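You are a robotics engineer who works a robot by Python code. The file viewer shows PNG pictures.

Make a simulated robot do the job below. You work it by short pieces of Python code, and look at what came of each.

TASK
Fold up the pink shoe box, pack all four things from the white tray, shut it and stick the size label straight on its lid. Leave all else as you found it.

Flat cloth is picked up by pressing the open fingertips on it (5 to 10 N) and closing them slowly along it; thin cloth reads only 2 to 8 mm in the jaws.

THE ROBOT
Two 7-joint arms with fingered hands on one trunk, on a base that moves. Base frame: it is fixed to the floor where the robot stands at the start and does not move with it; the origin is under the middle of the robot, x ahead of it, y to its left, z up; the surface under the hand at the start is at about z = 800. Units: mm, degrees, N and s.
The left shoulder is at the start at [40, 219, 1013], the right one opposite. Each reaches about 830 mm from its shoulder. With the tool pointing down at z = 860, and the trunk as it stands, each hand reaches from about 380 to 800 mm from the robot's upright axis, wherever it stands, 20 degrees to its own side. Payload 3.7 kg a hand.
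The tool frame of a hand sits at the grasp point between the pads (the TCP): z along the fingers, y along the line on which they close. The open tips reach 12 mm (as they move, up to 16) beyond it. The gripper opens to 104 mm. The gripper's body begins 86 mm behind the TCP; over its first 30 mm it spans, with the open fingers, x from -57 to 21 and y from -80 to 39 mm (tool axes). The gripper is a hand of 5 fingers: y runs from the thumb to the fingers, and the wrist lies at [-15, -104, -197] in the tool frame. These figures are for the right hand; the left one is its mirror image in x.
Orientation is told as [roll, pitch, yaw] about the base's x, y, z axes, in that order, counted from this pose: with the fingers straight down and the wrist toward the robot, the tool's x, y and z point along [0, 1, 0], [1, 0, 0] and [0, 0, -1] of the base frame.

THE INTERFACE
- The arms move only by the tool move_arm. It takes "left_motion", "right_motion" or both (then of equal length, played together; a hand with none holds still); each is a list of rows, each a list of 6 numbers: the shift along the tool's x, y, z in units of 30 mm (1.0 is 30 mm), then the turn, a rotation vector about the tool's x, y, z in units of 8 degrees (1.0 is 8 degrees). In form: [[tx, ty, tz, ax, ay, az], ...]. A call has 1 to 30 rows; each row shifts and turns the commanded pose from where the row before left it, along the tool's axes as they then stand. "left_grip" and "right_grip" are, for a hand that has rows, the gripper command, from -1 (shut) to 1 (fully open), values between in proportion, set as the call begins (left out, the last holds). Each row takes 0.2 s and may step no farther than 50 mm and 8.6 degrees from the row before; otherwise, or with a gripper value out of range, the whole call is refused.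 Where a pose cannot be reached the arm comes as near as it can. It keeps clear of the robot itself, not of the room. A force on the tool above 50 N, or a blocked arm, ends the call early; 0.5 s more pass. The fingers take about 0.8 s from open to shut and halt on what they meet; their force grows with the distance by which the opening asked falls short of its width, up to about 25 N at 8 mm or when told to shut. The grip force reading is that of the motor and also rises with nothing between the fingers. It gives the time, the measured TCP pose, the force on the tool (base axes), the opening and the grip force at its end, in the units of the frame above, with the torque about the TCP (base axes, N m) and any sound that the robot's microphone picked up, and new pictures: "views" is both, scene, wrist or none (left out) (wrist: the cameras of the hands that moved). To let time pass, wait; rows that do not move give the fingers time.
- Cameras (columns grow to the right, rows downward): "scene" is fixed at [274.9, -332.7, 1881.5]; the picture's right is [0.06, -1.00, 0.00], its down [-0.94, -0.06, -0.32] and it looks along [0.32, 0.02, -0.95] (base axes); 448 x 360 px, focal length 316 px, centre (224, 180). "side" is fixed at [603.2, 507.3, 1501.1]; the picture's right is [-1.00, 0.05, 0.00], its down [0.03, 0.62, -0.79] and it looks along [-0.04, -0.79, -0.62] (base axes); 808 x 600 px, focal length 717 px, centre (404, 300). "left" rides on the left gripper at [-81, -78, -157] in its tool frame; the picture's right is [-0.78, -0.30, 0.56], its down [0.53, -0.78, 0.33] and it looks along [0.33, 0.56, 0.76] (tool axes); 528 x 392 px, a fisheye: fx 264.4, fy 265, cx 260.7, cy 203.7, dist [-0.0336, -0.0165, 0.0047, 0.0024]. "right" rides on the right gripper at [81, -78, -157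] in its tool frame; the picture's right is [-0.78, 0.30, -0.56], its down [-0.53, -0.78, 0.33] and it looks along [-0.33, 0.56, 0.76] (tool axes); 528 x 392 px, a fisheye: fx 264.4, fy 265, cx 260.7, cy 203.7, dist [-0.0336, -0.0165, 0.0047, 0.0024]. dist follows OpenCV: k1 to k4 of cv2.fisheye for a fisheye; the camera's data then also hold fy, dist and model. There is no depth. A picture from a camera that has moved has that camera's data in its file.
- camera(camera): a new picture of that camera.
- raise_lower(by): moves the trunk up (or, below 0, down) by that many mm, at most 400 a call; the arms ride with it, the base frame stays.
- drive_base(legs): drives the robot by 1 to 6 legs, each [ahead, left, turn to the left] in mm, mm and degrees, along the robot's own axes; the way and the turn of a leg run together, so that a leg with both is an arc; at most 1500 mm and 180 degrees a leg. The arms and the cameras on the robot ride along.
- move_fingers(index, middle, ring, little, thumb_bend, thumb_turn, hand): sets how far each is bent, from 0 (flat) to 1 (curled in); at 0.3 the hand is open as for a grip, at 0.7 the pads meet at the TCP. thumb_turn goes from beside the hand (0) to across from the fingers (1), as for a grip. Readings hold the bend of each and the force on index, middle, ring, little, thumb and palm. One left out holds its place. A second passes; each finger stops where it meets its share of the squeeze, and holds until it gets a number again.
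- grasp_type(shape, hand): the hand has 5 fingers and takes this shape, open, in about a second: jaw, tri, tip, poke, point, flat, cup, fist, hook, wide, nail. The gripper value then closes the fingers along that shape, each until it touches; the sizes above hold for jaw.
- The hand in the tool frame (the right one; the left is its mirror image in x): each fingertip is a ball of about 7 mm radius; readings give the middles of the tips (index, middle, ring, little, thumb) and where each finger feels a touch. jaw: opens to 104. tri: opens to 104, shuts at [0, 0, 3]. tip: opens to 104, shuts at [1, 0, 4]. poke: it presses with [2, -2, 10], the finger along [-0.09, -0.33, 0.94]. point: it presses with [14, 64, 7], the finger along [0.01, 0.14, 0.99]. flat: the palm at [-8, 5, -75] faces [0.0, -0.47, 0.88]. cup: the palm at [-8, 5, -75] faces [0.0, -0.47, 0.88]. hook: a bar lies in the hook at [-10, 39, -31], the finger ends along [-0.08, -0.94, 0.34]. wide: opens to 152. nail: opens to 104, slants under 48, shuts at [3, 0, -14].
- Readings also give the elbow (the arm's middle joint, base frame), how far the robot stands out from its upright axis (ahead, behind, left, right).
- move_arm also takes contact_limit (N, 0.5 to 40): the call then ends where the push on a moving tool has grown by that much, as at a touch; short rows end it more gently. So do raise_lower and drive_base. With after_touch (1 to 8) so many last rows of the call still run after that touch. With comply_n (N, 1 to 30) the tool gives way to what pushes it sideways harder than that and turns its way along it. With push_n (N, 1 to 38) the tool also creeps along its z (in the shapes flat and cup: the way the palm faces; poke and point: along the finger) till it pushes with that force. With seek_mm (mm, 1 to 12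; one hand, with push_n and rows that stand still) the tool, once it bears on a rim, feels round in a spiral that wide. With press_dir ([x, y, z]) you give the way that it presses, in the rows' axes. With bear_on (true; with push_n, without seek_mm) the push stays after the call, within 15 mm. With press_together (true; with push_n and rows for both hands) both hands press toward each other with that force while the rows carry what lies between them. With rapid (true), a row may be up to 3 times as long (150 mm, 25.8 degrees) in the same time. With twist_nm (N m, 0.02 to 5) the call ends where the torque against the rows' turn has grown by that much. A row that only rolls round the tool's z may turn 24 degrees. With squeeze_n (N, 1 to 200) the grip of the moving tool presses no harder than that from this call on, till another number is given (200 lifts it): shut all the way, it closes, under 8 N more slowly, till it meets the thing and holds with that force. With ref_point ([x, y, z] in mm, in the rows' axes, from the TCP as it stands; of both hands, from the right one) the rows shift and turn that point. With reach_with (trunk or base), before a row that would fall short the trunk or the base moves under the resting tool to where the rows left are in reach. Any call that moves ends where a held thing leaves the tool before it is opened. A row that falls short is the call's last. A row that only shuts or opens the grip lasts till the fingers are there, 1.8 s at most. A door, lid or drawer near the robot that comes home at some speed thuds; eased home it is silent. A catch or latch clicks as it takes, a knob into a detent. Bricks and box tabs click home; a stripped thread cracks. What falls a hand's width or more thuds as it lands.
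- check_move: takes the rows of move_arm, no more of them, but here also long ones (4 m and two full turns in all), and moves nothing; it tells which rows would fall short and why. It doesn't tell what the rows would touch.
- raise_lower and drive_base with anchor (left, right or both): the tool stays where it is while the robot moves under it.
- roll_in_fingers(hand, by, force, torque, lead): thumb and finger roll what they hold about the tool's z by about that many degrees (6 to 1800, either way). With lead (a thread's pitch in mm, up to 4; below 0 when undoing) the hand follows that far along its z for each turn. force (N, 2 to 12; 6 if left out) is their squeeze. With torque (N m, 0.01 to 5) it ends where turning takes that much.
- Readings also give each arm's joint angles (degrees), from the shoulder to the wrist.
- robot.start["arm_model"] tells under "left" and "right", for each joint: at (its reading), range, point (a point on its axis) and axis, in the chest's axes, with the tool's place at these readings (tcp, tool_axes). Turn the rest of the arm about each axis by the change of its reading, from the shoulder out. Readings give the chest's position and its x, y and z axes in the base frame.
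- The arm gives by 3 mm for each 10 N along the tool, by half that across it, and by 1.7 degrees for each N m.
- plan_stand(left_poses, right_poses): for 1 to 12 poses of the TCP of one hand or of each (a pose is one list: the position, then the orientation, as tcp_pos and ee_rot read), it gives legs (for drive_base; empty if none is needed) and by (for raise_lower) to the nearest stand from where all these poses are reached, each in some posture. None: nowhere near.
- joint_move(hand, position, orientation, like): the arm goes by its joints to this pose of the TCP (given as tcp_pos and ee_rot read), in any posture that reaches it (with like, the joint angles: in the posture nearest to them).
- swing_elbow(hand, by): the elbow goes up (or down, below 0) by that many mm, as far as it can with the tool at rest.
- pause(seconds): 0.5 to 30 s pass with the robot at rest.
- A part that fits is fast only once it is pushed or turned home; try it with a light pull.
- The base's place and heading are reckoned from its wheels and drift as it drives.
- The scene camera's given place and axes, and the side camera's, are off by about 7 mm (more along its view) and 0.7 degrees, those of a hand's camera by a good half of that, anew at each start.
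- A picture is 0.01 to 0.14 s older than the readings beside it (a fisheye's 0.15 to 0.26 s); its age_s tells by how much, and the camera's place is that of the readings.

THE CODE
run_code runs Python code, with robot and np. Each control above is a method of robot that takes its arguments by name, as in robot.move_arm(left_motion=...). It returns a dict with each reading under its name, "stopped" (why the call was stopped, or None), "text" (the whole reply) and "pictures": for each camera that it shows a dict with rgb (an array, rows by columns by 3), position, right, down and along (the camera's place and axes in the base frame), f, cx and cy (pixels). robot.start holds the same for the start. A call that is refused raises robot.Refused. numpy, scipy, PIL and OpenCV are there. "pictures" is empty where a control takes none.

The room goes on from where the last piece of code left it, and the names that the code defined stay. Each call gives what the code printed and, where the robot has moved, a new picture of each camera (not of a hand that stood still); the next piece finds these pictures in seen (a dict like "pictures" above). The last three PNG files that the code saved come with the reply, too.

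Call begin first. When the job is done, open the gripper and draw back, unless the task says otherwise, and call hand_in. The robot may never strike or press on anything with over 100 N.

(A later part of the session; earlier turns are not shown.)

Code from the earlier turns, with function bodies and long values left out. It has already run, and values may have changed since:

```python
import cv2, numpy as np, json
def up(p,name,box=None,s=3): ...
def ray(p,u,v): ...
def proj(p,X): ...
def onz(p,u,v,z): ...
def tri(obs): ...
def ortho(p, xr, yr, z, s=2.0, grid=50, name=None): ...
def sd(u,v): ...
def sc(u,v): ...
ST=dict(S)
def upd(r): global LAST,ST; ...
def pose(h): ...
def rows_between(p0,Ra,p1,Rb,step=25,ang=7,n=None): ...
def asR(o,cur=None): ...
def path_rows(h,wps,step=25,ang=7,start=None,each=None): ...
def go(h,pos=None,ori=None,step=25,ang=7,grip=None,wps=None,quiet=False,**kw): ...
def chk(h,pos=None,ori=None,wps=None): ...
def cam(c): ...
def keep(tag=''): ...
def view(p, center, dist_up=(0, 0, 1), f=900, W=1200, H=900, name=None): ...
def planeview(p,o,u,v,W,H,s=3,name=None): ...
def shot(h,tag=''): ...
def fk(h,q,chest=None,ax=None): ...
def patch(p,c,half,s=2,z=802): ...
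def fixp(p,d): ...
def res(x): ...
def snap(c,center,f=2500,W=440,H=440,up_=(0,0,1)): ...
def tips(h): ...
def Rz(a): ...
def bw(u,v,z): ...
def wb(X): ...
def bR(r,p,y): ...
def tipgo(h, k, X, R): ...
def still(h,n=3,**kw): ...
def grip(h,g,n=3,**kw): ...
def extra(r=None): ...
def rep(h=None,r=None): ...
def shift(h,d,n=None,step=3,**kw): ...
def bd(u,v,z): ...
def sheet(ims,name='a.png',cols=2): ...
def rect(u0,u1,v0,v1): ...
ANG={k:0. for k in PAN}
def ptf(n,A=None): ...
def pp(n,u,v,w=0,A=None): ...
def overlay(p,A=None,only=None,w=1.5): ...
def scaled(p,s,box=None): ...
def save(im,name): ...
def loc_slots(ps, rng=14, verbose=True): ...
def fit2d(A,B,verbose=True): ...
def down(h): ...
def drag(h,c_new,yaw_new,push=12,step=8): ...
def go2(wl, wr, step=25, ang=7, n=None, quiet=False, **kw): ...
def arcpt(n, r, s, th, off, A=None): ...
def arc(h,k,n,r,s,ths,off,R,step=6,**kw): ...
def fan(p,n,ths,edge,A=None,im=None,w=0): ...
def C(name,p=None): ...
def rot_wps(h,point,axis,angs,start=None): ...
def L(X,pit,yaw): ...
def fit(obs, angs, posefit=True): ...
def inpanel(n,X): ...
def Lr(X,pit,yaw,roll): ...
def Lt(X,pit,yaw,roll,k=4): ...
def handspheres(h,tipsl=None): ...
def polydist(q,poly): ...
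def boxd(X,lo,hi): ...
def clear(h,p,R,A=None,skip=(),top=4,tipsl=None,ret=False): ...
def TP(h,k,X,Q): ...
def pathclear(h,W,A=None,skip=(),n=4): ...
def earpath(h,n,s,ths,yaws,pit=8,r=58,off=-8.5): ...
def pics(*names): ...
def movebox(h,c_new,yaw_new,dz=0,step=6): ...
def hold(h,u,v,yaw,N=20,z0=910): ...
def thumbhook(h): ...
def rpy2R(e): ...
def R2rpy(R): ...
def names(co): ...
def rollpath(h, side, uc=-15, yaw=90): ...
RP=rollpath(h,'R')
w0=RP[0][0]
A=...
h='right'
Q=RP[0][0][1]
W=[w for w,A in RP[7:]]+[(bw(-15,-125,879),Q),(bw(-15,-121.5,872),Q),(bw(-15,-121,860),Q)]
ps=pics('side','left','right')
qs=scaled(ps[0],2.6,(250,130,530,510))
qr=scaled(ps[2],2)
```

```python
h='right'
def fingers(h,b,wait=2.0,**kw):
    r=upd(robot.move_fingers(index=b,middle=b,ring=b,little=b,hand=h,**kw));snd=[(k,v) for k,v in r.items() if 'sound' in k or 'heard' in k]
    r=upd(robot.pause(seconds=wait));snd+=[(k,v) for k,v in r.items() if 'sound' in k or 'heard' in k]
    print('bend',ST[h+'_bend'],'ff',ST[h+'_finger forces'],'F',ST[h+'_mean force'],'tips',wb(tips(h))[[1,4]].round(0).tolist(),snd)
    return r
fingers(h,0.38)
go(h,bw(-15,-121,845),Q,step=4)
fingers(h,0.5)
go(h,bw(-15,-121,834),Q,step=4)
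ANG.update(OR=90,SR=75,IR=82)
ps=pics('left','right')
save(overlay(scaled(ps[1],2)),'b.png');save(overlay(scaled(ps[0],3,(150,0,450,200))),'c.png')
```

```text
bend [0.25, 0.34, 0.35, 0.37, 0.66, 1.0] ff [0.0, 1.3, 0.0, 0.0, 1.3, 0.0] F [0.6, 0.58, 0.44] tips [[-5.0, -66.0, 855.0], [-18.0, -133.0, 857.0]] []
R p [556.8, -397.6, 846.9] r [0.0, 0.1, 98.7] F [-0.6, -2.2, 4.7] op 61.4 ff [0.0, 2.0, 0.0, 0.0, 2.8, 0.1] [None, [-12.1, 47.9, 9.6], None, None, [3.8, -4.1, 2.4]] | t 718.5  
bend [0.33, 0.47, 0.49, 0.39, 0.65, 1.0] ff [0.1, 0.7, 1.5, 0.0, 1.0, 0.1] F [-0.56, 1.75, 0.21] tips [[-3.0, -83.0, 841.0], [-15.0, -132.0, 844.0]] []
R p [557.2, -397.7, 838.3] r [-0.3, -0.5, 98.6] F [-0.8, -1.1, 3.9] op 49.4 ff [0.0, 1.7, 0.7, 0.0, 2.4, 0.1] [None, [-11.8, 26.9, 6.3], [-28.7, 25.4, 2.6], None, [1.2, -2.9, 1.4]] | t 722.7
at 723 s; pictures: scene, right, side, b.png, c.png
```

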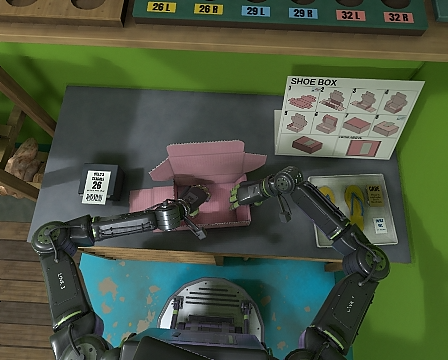

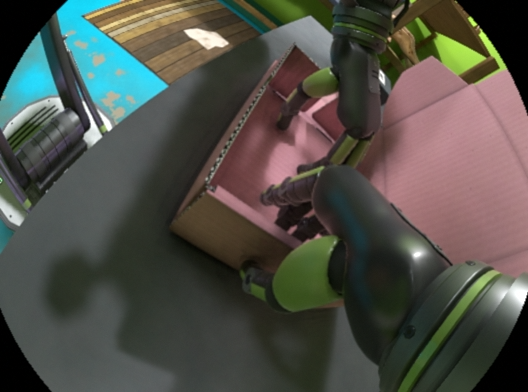

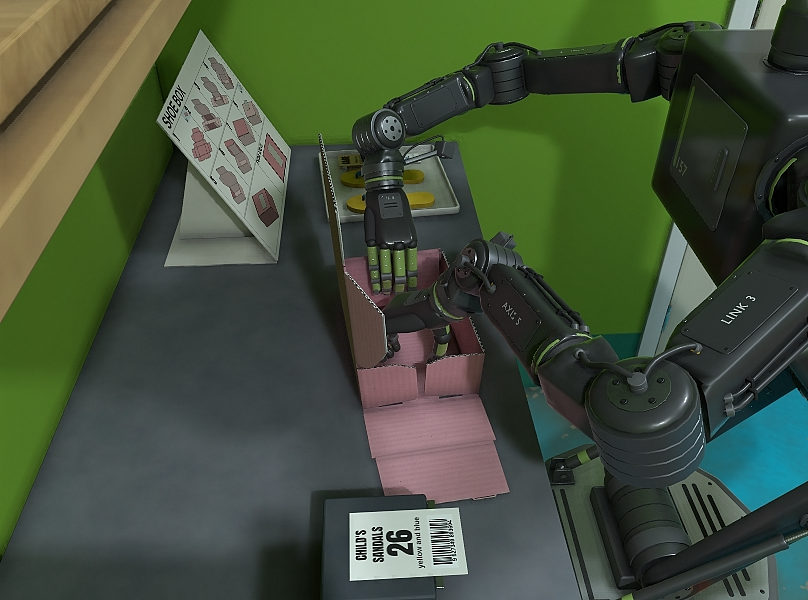

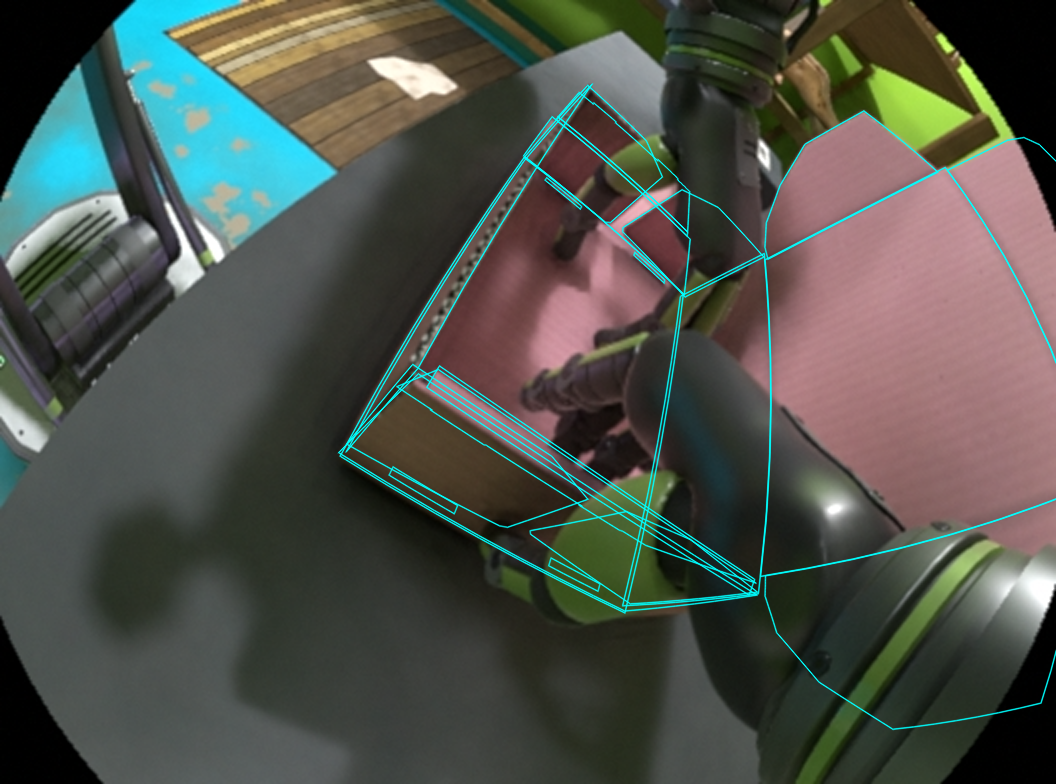

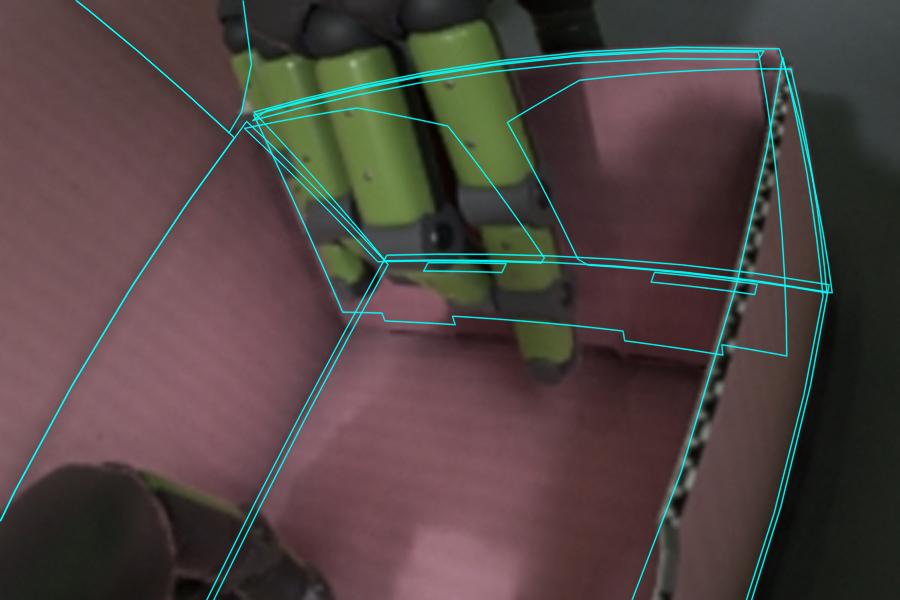

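```python
h='right'
r=upd(robot.move_fingers(index=0.72,middle=0.72,ring=0.72,little=0.6,hand=h));print(r['text'][:300]); rep(h)
for i in range(4):
    r=upd(robot.pause(seconds=1.5));rep(h);print(ST['right_bend'])
ANG.update(OR=90,SR=90,IR=90)
ps=pics('left','right')
save(overlay(scaled(ps[1],2)),'b.png');save(overlay(scaled(ps[0],3,(150,0,450,200))),'c.png')
```

```text
clock: 724.6
left_tcp_pos: [544.1, -236.6, 814.5]
left_ee_rot: [-0.4, -0.8, -30.3]
left_force: [0.2, -0.7, 20.9]
left_mean force: [1.02, -0.72, 20.21]
left_still pressing with: 20
left_torque: [0.01, 0.13, 0.04]
left_opening: 49.7
left_gripper_force: 0.7
left_shape: jaw
left_bend: [0.51, 0.5, 0.48, 
R p [556.2, -396.1, 834.8] r [-0.1, -0.4, 98.6] F [0.5, 1.3, 1.0] op 29.5 ff [0.0, 1.7, 0.5, 0.1, 0.1, 0.0] [None, [-12.2, 22.2, 7.6], [-29.3, 20.5, 2.3], None, None] | t 724.6  
R p [554.8, -394.9, 834.3] r [-0.1, -0.5, 98.7] F [0.5, 4.3, 0.5] op 23.6 ff [2.6, 2.3, 1.4, 0.1, 1.6, 0.0] [[7.2, 18.6, 9.1], [-12.0, 18.9, 9.5], [-28.6, 16.4, 2.9], None, [1.0, -7.1, 3.3]] | t 726.1  
[0.54, 0.55, 0.57, 0.55, 0.65, 1.0]
R p [554.8, -395.1, 834.1] r [-0.1, -0.5, 98.6] F [-0.4, 3.8, -0.2] op 23.2 ff [3.2, 2.8, 1.3, 0.0, 2.5, 0.0] [[8.1, 19.8, 8.4], [-11.9, 18.4, 9.0], [-29.0, 17.5, 2.7], None, [-0.4, -5.5, 1.7]] | t 727.6  
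[0.54, 0.55, 0.58, 0.55, 0.64, 1.0]
R p [554.8, -395.1, 834.1] r [-0.1, -0.5, 98.6] F [-0.5, 3.8, 0.9] op 23.2 ff [3.1, 2.9, 1.4, 0.1, 2.5, 0.0] [[8.1, 20.6, 9.0], [-11.8, 18.9, 8.9], [-28.7, 17.8, 2.6], None, [0.4, -5.8, 2.1]] | t 729.1  
[0.54, 0.55, 0.58, 0.55, 0.64, 1.0]
R p [554.8, -395.1, 834.1] r [-0.1, -0.5, 98.6] F [0.6, 4.4, 0.5] op 23.2 ff [3.3, 2.8, 1.4, 0.0, 2.5, 0.1] [[9.1, 19.7, 8.3], [-10.9, 18.7, 8.3], [-29.0, 18.0, 2.5], None, [0.5, -6.6, 1.4]] | t 730.6  
[0.54, 0.55, 0.58, 0.55, 0.64, 1.0]
at 731 s; pictures: scene, right, side, b.png, c.png
```

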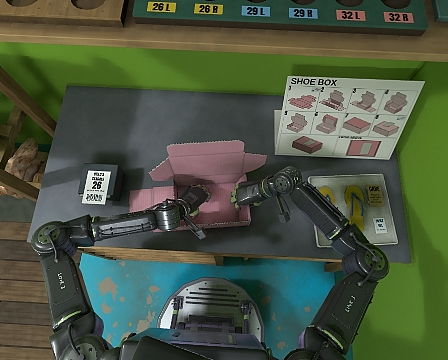

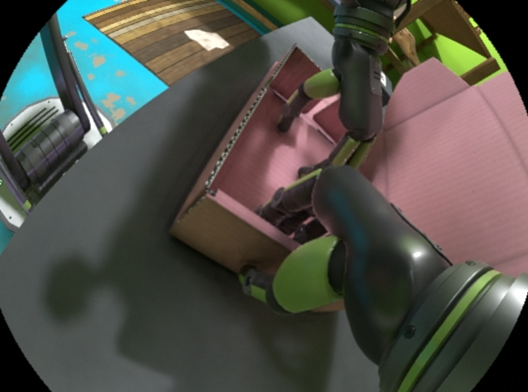

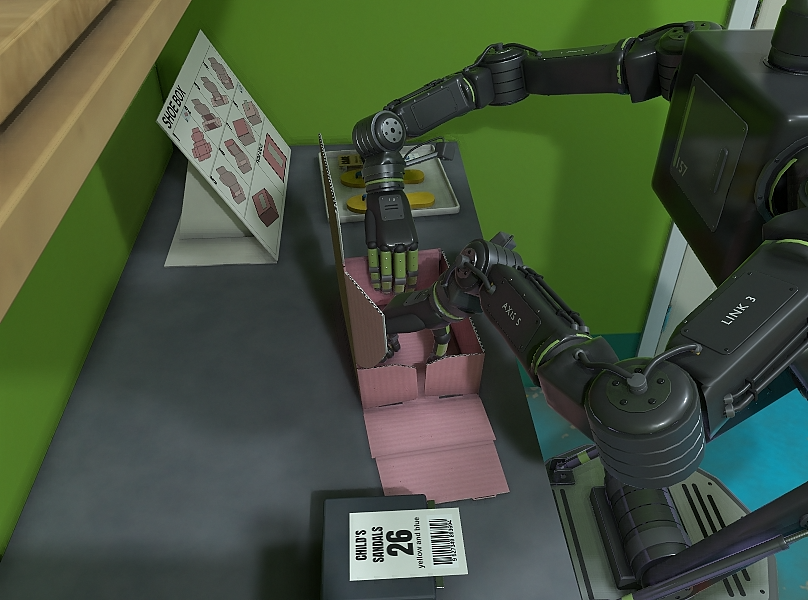

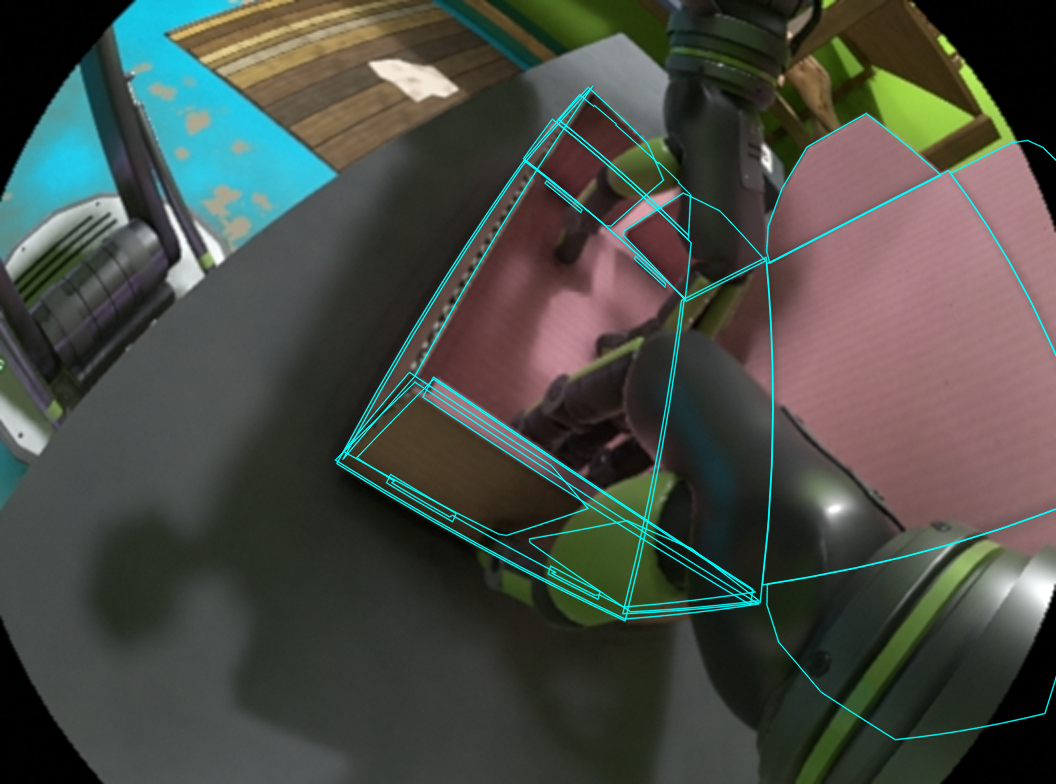

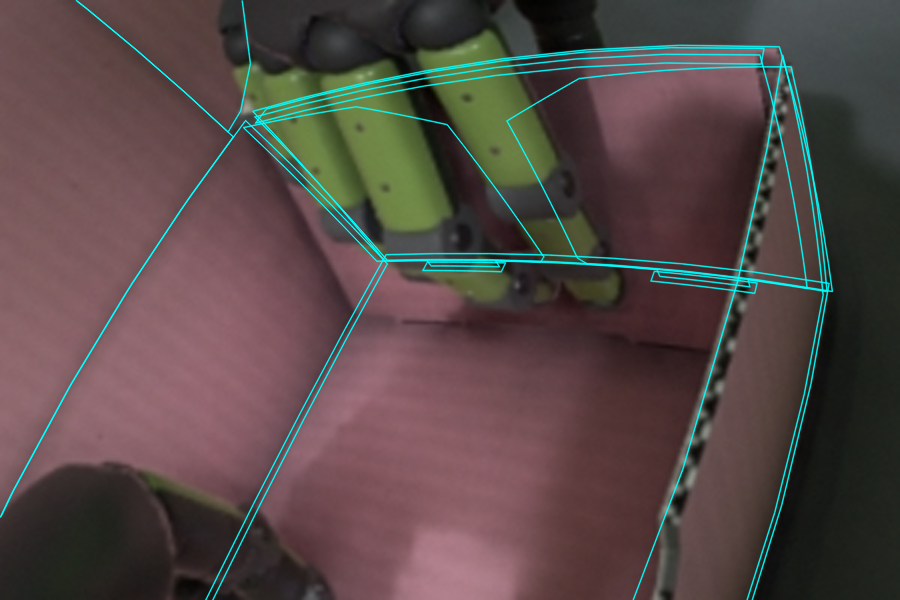

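```python
ql=scaled(ps[0],3,(150,0,450,200))
for px in [(405,322),(468,323),(632,341),(708,350)]: print(wb(onz(ql,*px,803)).round(1))
im=scaled(ps[0],5,(240,0,430,140))['rgb'].astype(float)
save(np.clip((im/255)**0.7*300,0,255).astype(np.uint8),'a.png')
im=scaled(ps[1],5,(160,150,330,300))['rgb'].astype(float)
save(np.clip((im/255)**0.7*280,0,255).astype(np.uint8),'b.png')
pS=C('side');save(scaled(pS,7,(335,235,465,315))['rgb'],'c.png')
```

```text
[ 53.9 -91.7 803. ]
[ 29.1 -92.7 803. ]
[-26.8 -91.9 803. ]
[-49.2 -92.5 803. ]
at 731 s; pictures: a.png, b.png, c.png
```

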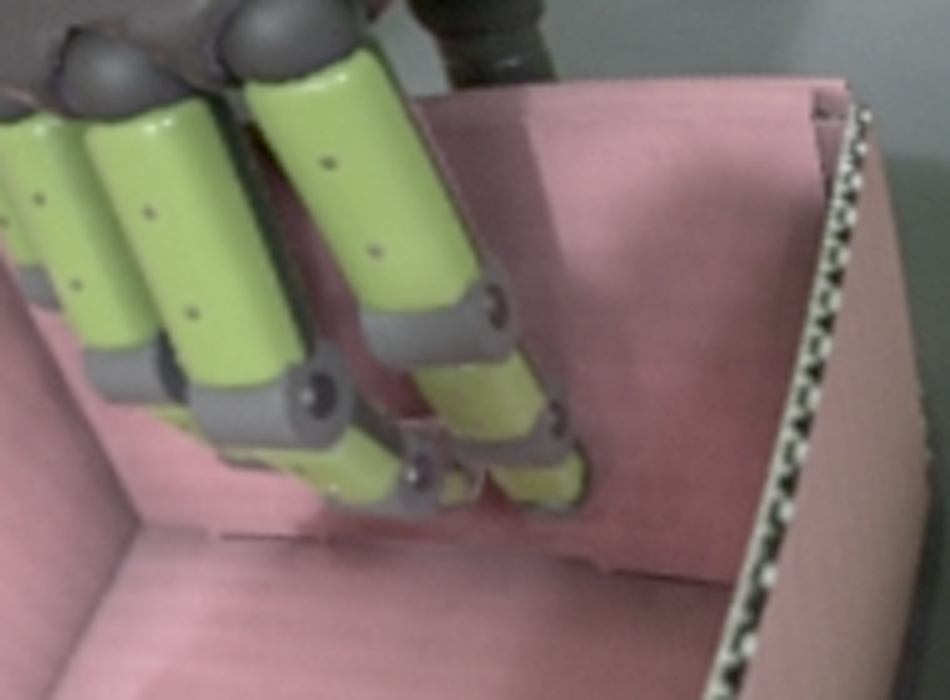

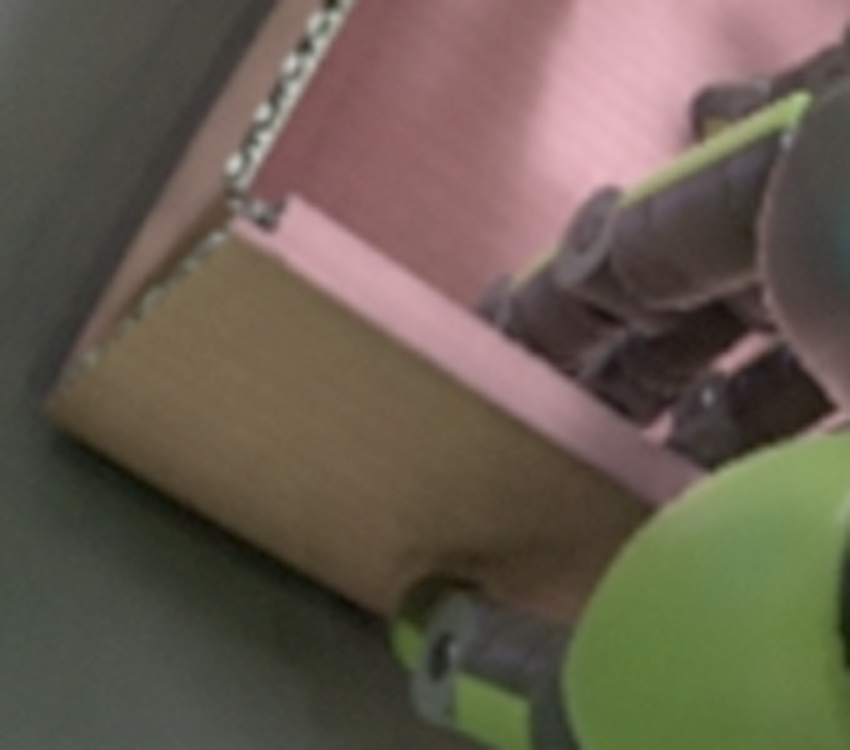

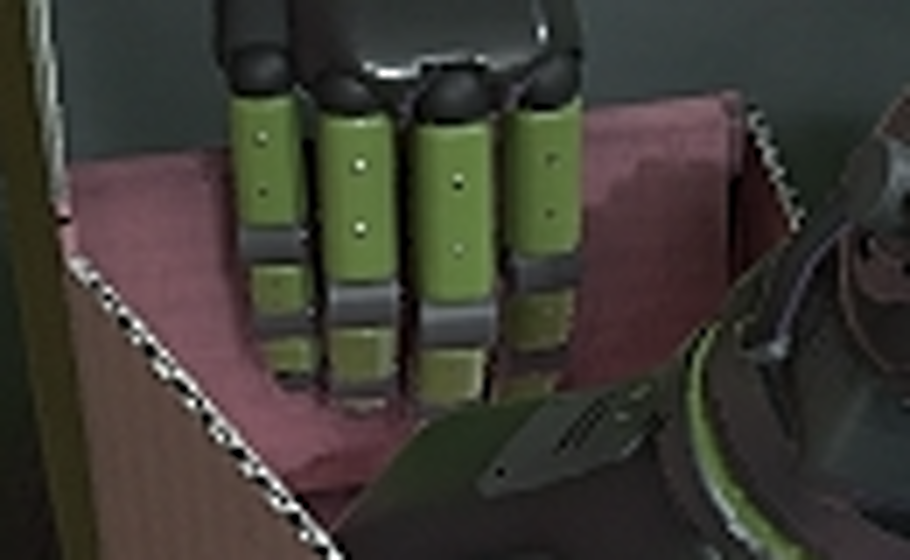

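```python
h='right'
shift(h,[0,0,-5],step=2.5);rep(h)
for sq in (18,25):
    still(h,1,squeeze_n=sq)
    r=upd(robot.move_fingers(index=0.75,middle=0.75,ring=0.75,little=0.7,hand=h));rep(h)
    for i in range(2):
        r=upd(robot.pause(seconds=1.5));rep(h);print(ST['right_bend'])
    if ST['right_opening']<13: break
ps=pics('left','right')
im=scaled(ps[0],5,(240,0,430,140))['rgb'].astype(float)
save(np.clip((im/255)**0.7*300,0,255).astype(np.uint8),'a.png')
im=scaled(ps[1],5,(160,150,330,300))['rgb'].astype(float)
save(np.clip((im/255)**0.7*280,0,255).astype(np.uint8),'b.png')
```

```text
R p [554.4, -393.6, 832.6] r [-0.3, -0.9, 98.7] F [-1.8, 3.7, 6.7] op 24.1 ff [3.9, 2.4, 1.4, 0.0, 1.7, 0.1] [[8.0, 18.8, 7.8], [-12.1, 19.2, 8.4], [-28.4, 17.4, 3.2], None, [-1.0, -7.3, 3.2]] | t 732.0  
R p [554.2, -390.6, 833.1] r [-0.1, -0.9, 99.6] F [-0.3, 6.8, 1.3] op 21.7 ff [3.1, 2.7, 2.8, 4.5, 7.0, 0.1] [[7.6, 13.5, 7.0], [-11.7, 14.6, 7.8], [-28.5, 10.7, 0.6], [-42.5, 8.4, -10.7], [-1.1, -11.0, 3.9]] | t 734.4  
R p [554.7, -391.7, 833.6] r [-0.2, -0.7, 99.8] F [0.5, 5.9, 1.8] op 19.5 ff [2.8, 2.2, 2.5, 7.3, 9.8, 0.0] [[7.0, 14.6, 6.6], [-12.5, 13.4, 8.0], [-28.8, 11.1, 0.5], [-43.4, 8.1, -10.7], [0.5, -10.3, 3.6]] | t 736.0  
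[0.59, 0.59, 0.64, 0.69, 0.68, 1.0]
R p [554.8, -391.9, 833.6] r [-0.2, -0.7, 99.7] F [1.5, 5.7, 1.3] op 19.3 ff [2.7, 1.9, 2.5, 7.1, 9.5, 0.1] [[7.5, 13.4, 7.1], [-12.2, 12.7, 7.2], [-28.7, 11.0, 1.6], [-43.5, 7.3, -11.3], [0.6, -9.7, 3.6]] | t 737.5  
[0.59, 0.6, 0.64, 0.69, 0.68, 1.0]
R p [555.5, -391.3, 831.3] r [-0.2, -0.8, 99.4] F [1.3, 5.3, -0.2] op 13.4 ff [4.6, 3.9, 5.2, 2.4, 10.4, 0.0] [[7.1, 8.1, 5.2], [-11.3, 7.3, 5.3], [-27.1, 5.6, -2.2], [-41.9, 3.9, -12.5], [0.9, -10.7, 2.8]] | t 739.1  
R p [555.0, -391.8, 832.4] r [-0.2, -0.8, 99.4] F [2.4, 6.2, 0.3] op 12.0 ff [4.2, 3.4, 4.5, 2.2, 10.0, 0.0] [[7.2, 7.2, 4.3], [-10.6, 7.4, 5.2], [-26.8, 5.8, -1.4], [-42.3, 3.3, -12.8], [1.5, -9.5, 3.2]] | t 740.7  
[0.66, 0.66, 0.7, 0.7, 0.64, 1.0]
R p [555.1, -392.2, 832.3] r [-0.2, -0.7, 99.3] F [2.3, 4.6, 0.0] op 11.3 ff [4.1, 3.1, 4.3, 2.0, 9.6, 0.0] [[6.8, 6.4, 4.2], [-9.6, 6.1, 5.2], [-27.1, 4.7, -2.1], [-42.0, 4.4, -11.9], [0.8, -8.7, 2.1]] | t 742.2  
[0.67, 0.66, 0.7, 0.7, 0.64, 1.0]
at 743 s; pictures: scene, right, side, a.png, b.png
```

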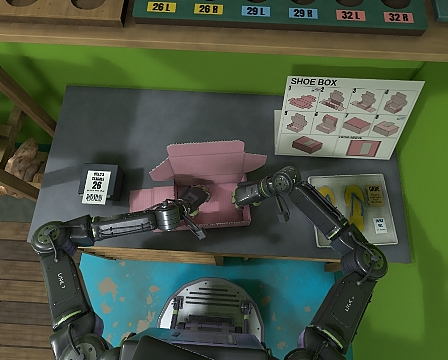

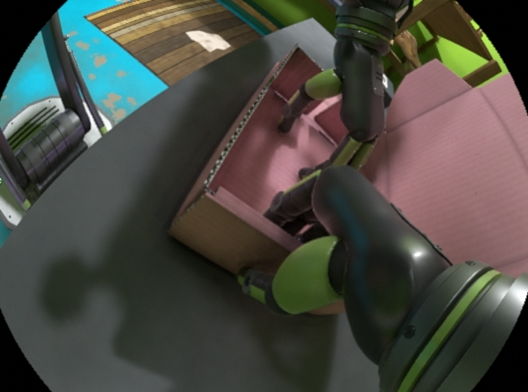

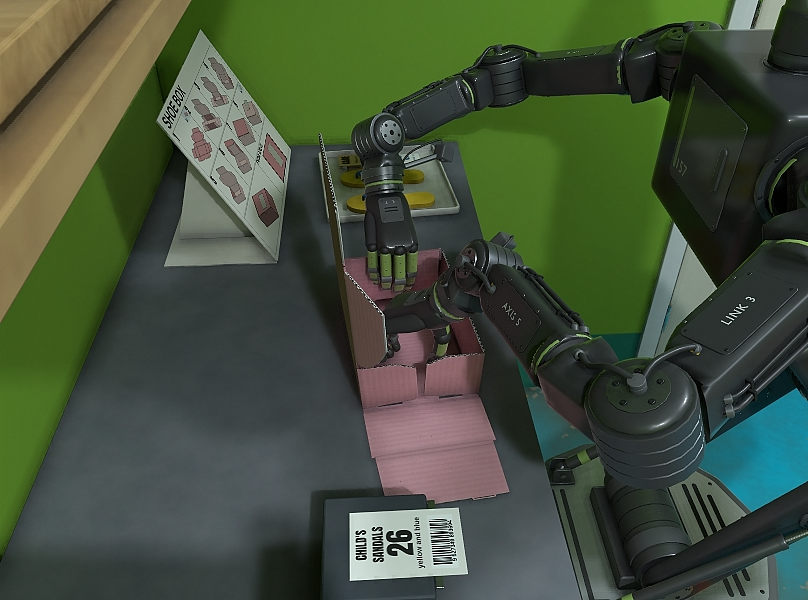

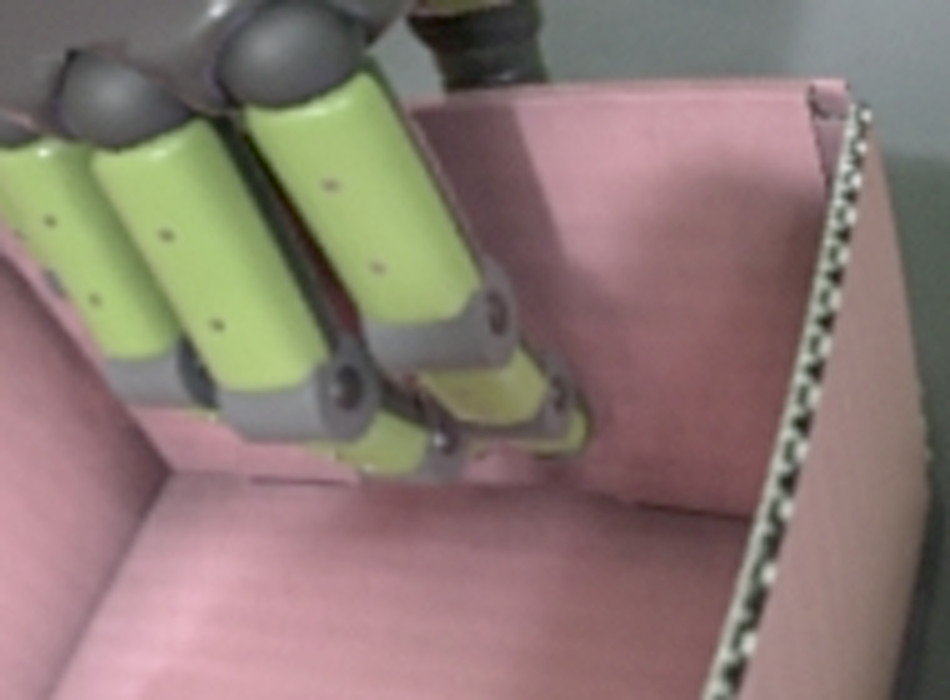

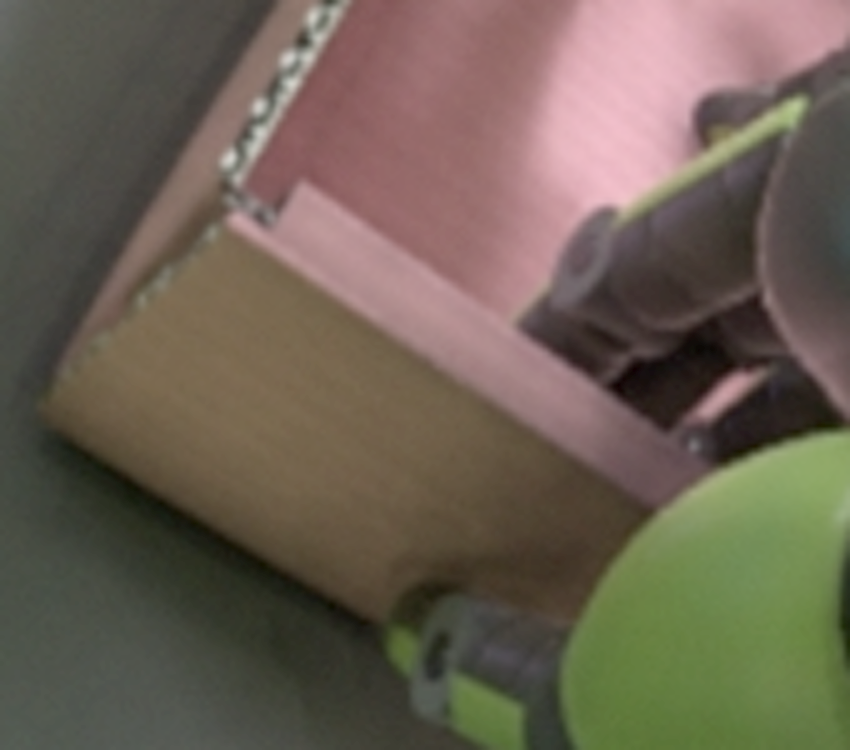

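```python
h='right'
ql=scaled(ps[0],5,(240,0,430,140))
for px in [(253,481),(355,482),(640,506),(745,520)]: print(wb(onz(ql,*px,803)).round(1))
r=upd(robot.pause(seconds=2));rep(h);print(ST['right_bend'])
still(h,1,squeeze_n=200);rep(h)
r=upd(robot.move_fingers(index=0.8,middle=0.8,ring=0.8,little=0.8,thumb_bend=0.7,hand=h));rep(h)
for i in range(3):
    r=upd(robot.pause(seconds=1.5));rep(h);print(ST['right_bend'])
ps=pics('left','right')
im=scaled(ps[0],5,(240,0,430,140))['rgb'].astype(float)
save(np.clip((im/255)**0.7*300,0,255).astype(np.uint8),'a.png')
im=scaled(ps[1],5,(160,150,330,300))['rgb'].astype(float)
save(np.clip((im/255)**0.7*280,0,255).astype(np.uint8),'b.png')
```

```text
[  53.9 -106.5  803. ]
[  29.3 -107.   803. ]
[ -29.6 -106.3  803. ]
[ -48.9 -106.   803. ]
R p [555.6, -392.6, 830.8] r [-0.2, -0.7, 99.3] F [2.4, 3.5, 1.2] op 10.4 ff [3.6, 2.9, 4.0, 1.9, 9.1, 0.0] [[6.6, 5.9, 4.6], [-10.5, 6.9, 5.0], [-26.4, 5.2, -2.5], [-40.4, 4.4, -12.2], [0.7, -7.5, 2.1]] | t 744.7  
[0.67, 0.67, 0.7, 0.7, 0.65, 1.0]
R p [555.6, -393.0, 830.7] r [-0.2, -0.7, 99.2] F [1.9, 2.5, -0.2] op 9.7 ff [3.7, 3.1, 4.3, 0.0, 8.7, 0.0] [[6.0, 6.5, 4.1], [-10.3, 6.4, 4.4], [-26.9, 5.2, -2.4], None, [1.5, -8.3, 1.5]] | t 745.4  
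R p [554.5, -392.2, 830.4] r [0.2, -0.4, 99.7] F [0.4, 6.8, 0.4] op 6.6 ff [3.0, 2.3, 2.9, 8.5, 9.2, 0.0] [[7.2, -0.9, 0.8], [-10.0, -0.8, 1.1], [-27.0, -1.2, -6.7], [-38.0, -2.5, -15.9], [-0.3, -10.2, 5.4]] | t 746.3  
R p [554.4, -392.2, 830.4] r [0.2, -0.5, 99.7] F [0.2, 7.6, -0.2] op 6.6 ff [3.0, 2.4, 3.1, 8.2, 9.2, 0.1] [[7.4, -0.7, 0.4], [-9.5, -1.2, 0.7], [-27.2, -0.3, -5.9], [-38.1, -2.0, -16.0], [0.4, -9.6, 5.0]] | t 747.8  
[0.71, 0.71, 0.73, 0.73, 0.7, 1.0]
R p [554.4, -392.2, 830.4] r [0.2, -0.5, 99.7] F [1.1, 7.6, -0.6] op 6.6 ff [2.9, 2.4, 3.0, 8.3, 9.2, 0.0] [[6.6, -0.5, 1.0], [-9.6, -0.5, 0.3], [-26.7, -1.1, -6.5], [-37.8, -2.3, -16.1], [0.1, -9.8, 5.6]] | t 749.3  
[0.71, 0.71, 0.73, 0.73, 0.7, 1.0]
R p [554.4, -392.2, 830.4] r [0.2, -0.5, 99.7] F [0.4, 6.9, 0.0] op 6.6 ff [3.0, 2.3, 3.1, 8.2, 9.2, 0.1] [[6.8, -1.3, 1.4], [-8.8, -0.7, 1.9], [-27.4, -1.4, -6.6], [-37.2, -1.9, -15.6], [0.9, -10.0, 5.0]] | t 750.8  
[0.71, 0.71, 0.73, 0.73, 0.7, 1.0]
at 751 s; pictures: scene, right, side, a.png, b.png
```

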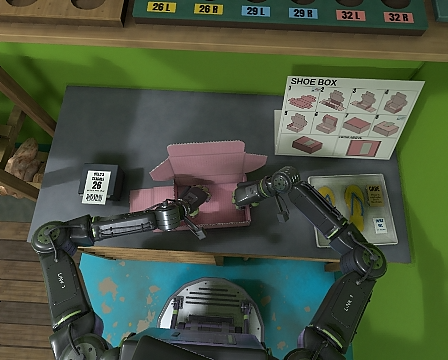

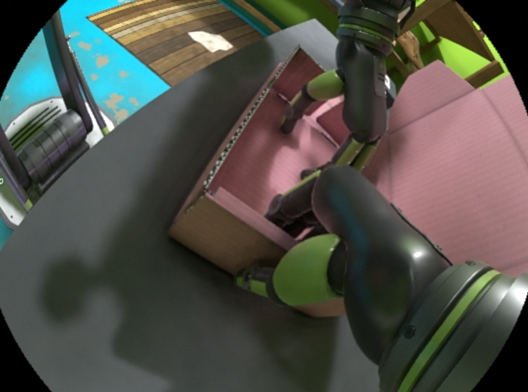

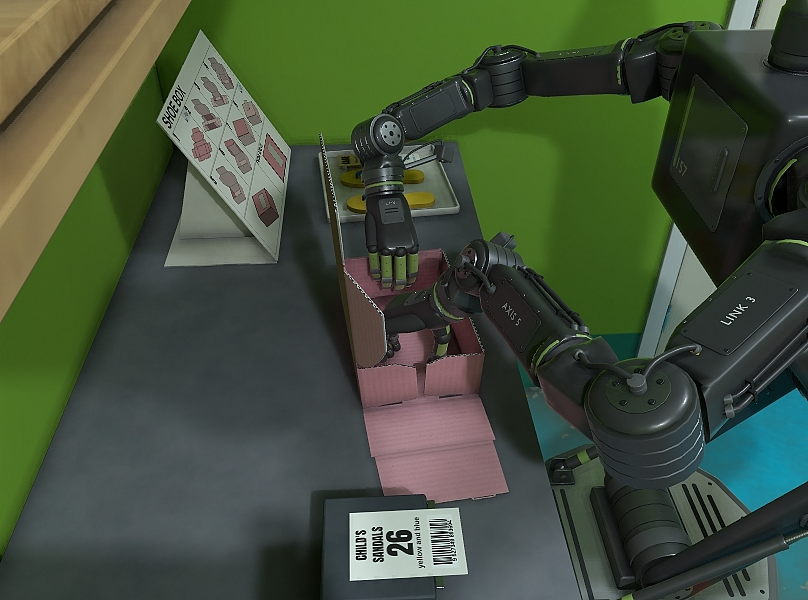

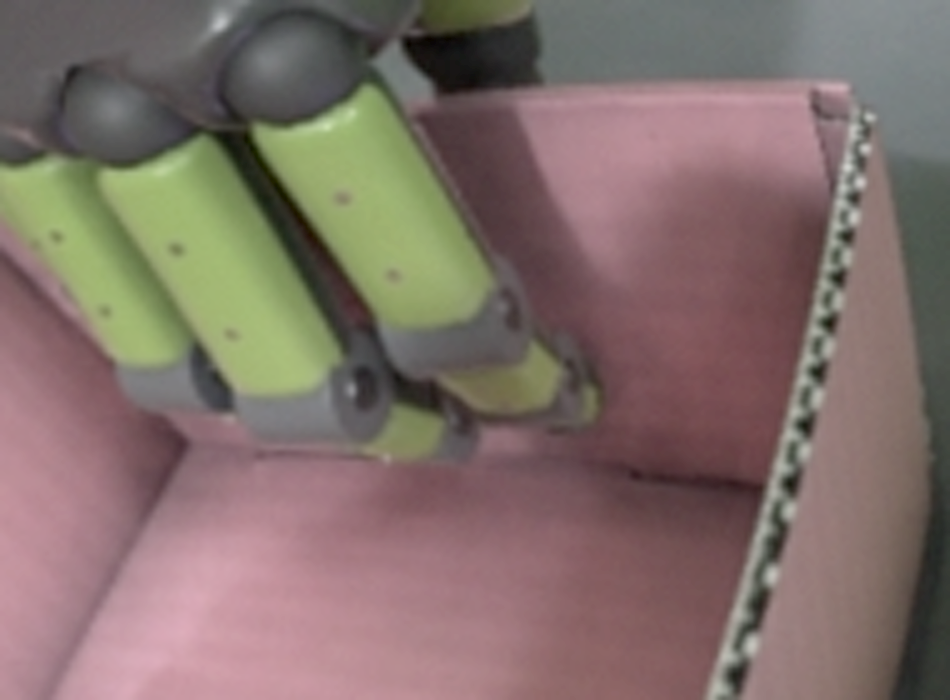

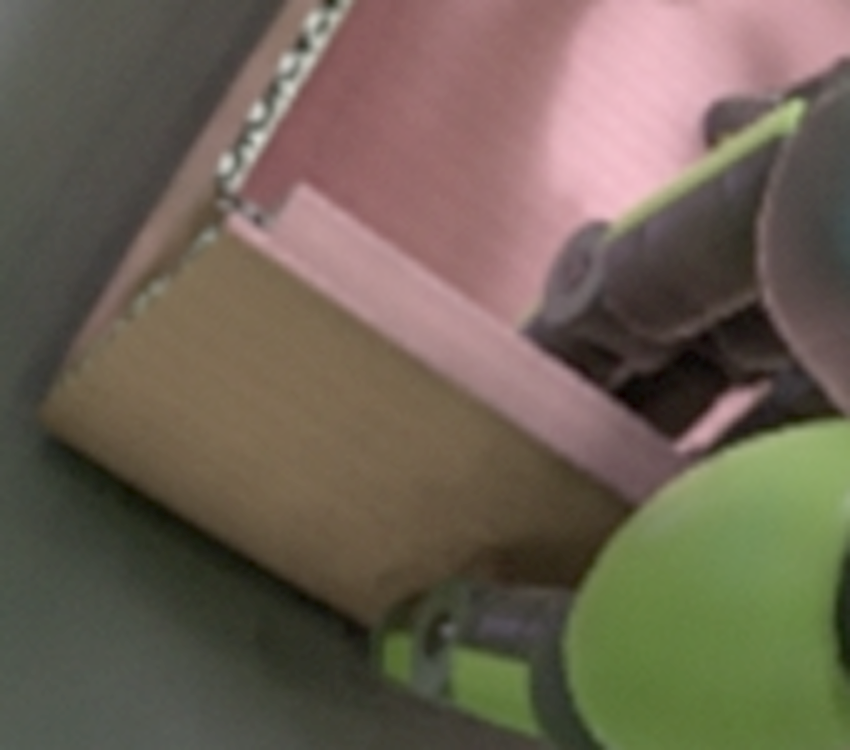

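```python
print([k for k in ST if not k.startswith('left_')])
for k in ST:
    if 'sound' in k or 'hear' in k or 'click' in k: print(k,ST[k])
ql=scaled(ps[0],5,(240,0,430,140))
for px in [(258,455),(370,457),(635,475),(755,488)]: print(wb(onz(ql,*px,803)).round(1))
pS=C('side');loc_slots([pS],rng=8)
for px in [(258,455),(370,457),(635,475),(755,488)]: print(wb(onz(ql,*px,803)).round(1))
LOG=[]
_upd0=upd
def upd(r):
    global ST,LAST
    LAST=r
    for k,v in r.items():
        if k not in('pictures','text'): ST[k]=v
    for ln in r.get('text','').split('\n'):
        if any(s in ln.lower() for s in('click','sound','thud','heard','crack','microphone')): print('   SOUND>',r.get('clock'),ln[:200]);LOG.append((r.get('clock'),ln))
    return r
```

```text
['stopped', 'text', 'clock', 'right_tcp_pos', 'right_ee_rot', 'right_force', 'right_torque', 'right_opening', 'right_gripper_force', 'right_shape', 'right_bend', 'right_finger forces', 'right_fingertips', 'right_joint angles', 'right_elbow', 'trunk travel left (down, up)', 'robot x, y, heading', 'stands out', 'chest position', 'chest axes', 'pictures', 'arm_model', "right joints allow a turn about the tool's z of", "left joints allow a turn about the tool's z of", 'right_mean force', 'right hand out of reach, approached as far as the arm can', 'stopped in row 8 (left hand)', 'right_touch', 'stopped in row 12 (right hand)', 'stopped in row 7 (right hand)', 'stopped in row 15 (left hand)', 'stopped in row 9 (left hand)', 'stopped in row 6 (left hand)', 'stopped in row 3 (right hand)', 'right_still pressing with', 'stopped in row 3 (left hand)', 'stopped in row 7 (left hand)', 'stopped in row 10 (right hand)', 'stopped in row 1 (right hand)']
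[  56.7 -115.6  803. ]
[  29.  -115.4  803. ]
[ -26.9 -115.   803. ]
[ -49.3 -115.   803. ]
box [ 551.7 -275.6] 8.23 n 2 res [0.7 0.7]
[  58.3 -114.5  803. ]
[  30.7 -114.5  803. ]
[ -25.2 -114.4  803. ]
[ -47.7 -114.6  803. ]
at 751 s; pictures: none, as the robot has not moved
```

```python
h='right'
for i in range(3):
    r=shift(h,[0,0,-2],n=2);r=upd(robot.pause(seconds=0.7));rep(h)
ps=pics('left','right')
im=scaled(ps[0],5,(240,0,430,140))['rgb'].astype(float)
save(np.clip((im/255)**0.7*300,0,255).astype(np.uint8),'a.png')
im=scaled(ps[1],5,(160,150,330,300))['rgb'].astype(float)
save(np.clip((im/255)**0.7*280,0,255).astype(np.uint8),'b.png')
```

```text
R p [554.4, -392.1, 830.1] r [0.0, -0.5, 99.8] F [1.4, 8.8, 1.2] op 6.3 ff [3.0, 2.4, 3.1, 8.3, 9.9, 0.0] [[6.8, -0.9, 1.0], [-10.7, -1.2, 0.9], [-27.2, -1.4, -6.5], [-37.9, -1.8, -15.9], [0.0, -9.5, 5.1]] | t 752.6  
R p [555.1, -391.0, 830.4] r [0.0, -0.5, 99.8] F [-0.8, 7.0, 3.0] op 6.3 ff [3.2, 2.5, 3.0, 8.3, 10.1, 0.1] [[7.3, -0.7, 0.6], [-10.0, -1.1, 0.7], [-27.6, -2.3, -6.5], [-37.2, -1.2, -15.5], [-0.4, -10.0, 4.6]] | t 753.9  
R p [555.2, -391.9, 830.4] r [-0.2, -0.5, 99.7] F [-0.2, 5.7, 5.8] op 6.2 ff [3.3, 2.6, 3.1, 8.2, 10.8, 0.1] [[7.2, -1.2, 0.7], [-9.7, -1.0, 0.4], [-27.2, -1.7, -6.7], [-37.1, -1.9, -15.9], [0.4, -10.9, 4.9]] | t 755.2
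at 756 s; pictures: scene, side, a.png, b.png
```

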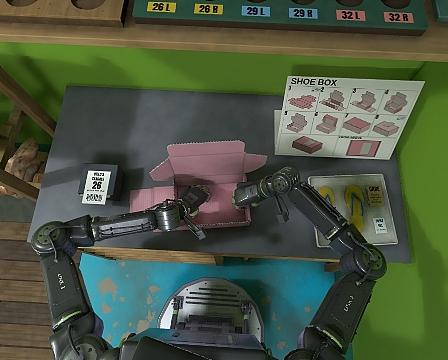

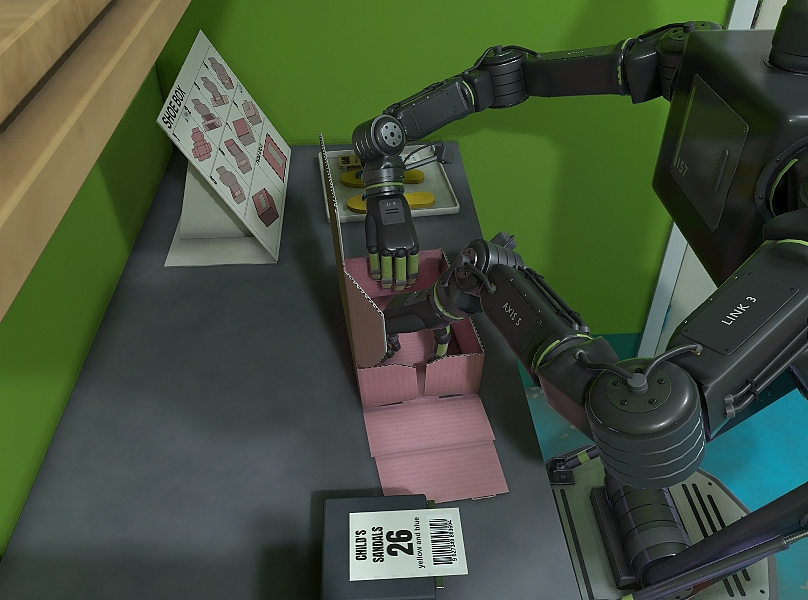

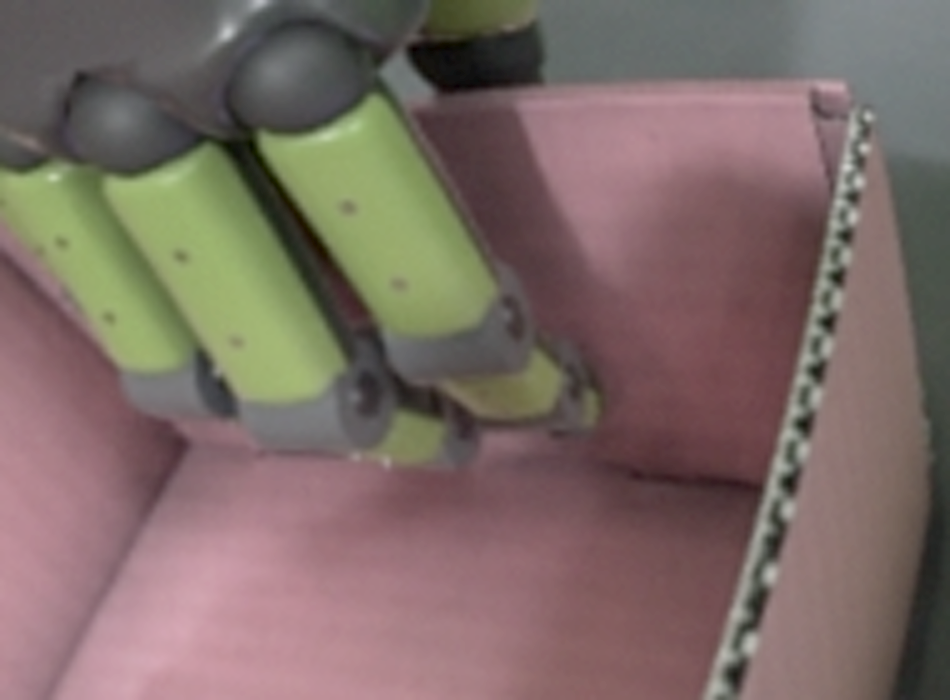

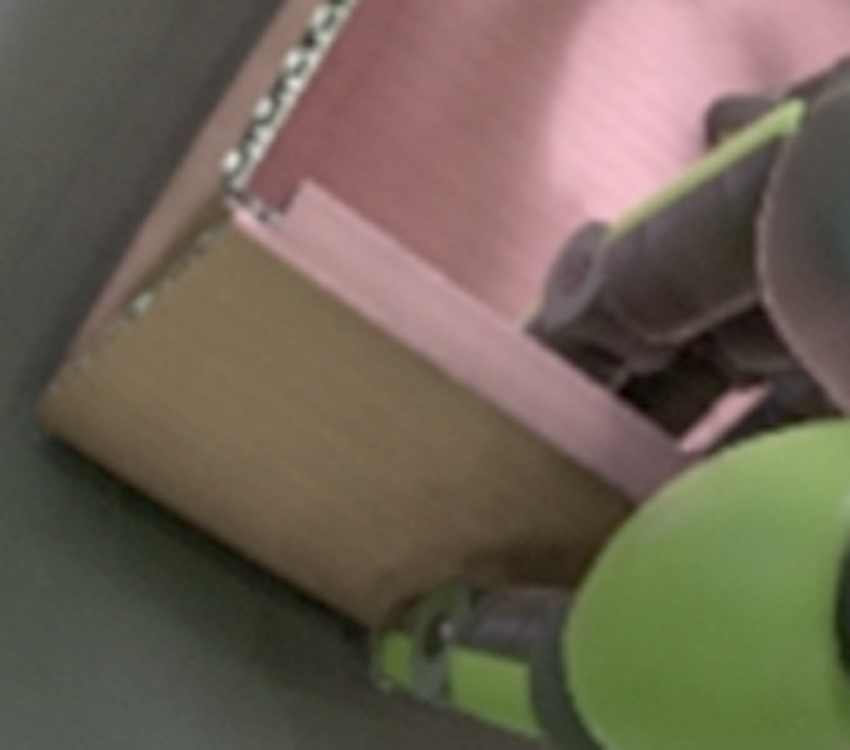

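```python
ql=scaled(ps[0],5,(240,0,430,140));qr=scaled(ps[1],5,(160,150,330,300))
pS=C('side');qs=scaled(pS,10,(395,235,465,295))
for nm,a,b in [('S/I corner',(813,100),(305,180)),('O top',(848,83),(232,212)),('F top',(868,110),(232,195))]:
    X,e=tri([(ql,*a),(qr,*b)]);print(nm,wb(X).round(1),e)
def enh(im,g=0.7,k=300): return np.clip((im/255.)**g*k,0,255).astype(np.uint8)
ANG.update(OR=90,SR=90,IR=90)
q1=scaled(ps[0],16,(385,8,425,45));q2=scaled(ps[1],16,(195,170,235,207))
def ov(q,only):
    q=dict(q);q['rgb']=enh(q['rgb']);return overlay(q,only=only)
sheet([enh(q1['rgb']),enh(q2['rgb']),ov(q1,['OR','SR','IR','F']),ov(q2,['OR','SR','IR','F'])],'a.png')
save(enh(scaled(ps[0],8,(265,75,405,115))['rgb']),'b.png')
```

```text
S/I corner [ -74.8 -114.9  881.9] [0.5, 0.5]
O top [ -78.9 -122.   880.4] [0.0, 0.0]
F top [ -80.4 -119.1  878.2] [0.9, 0.9]
at 756 s; pictures: a.png, b.png
```

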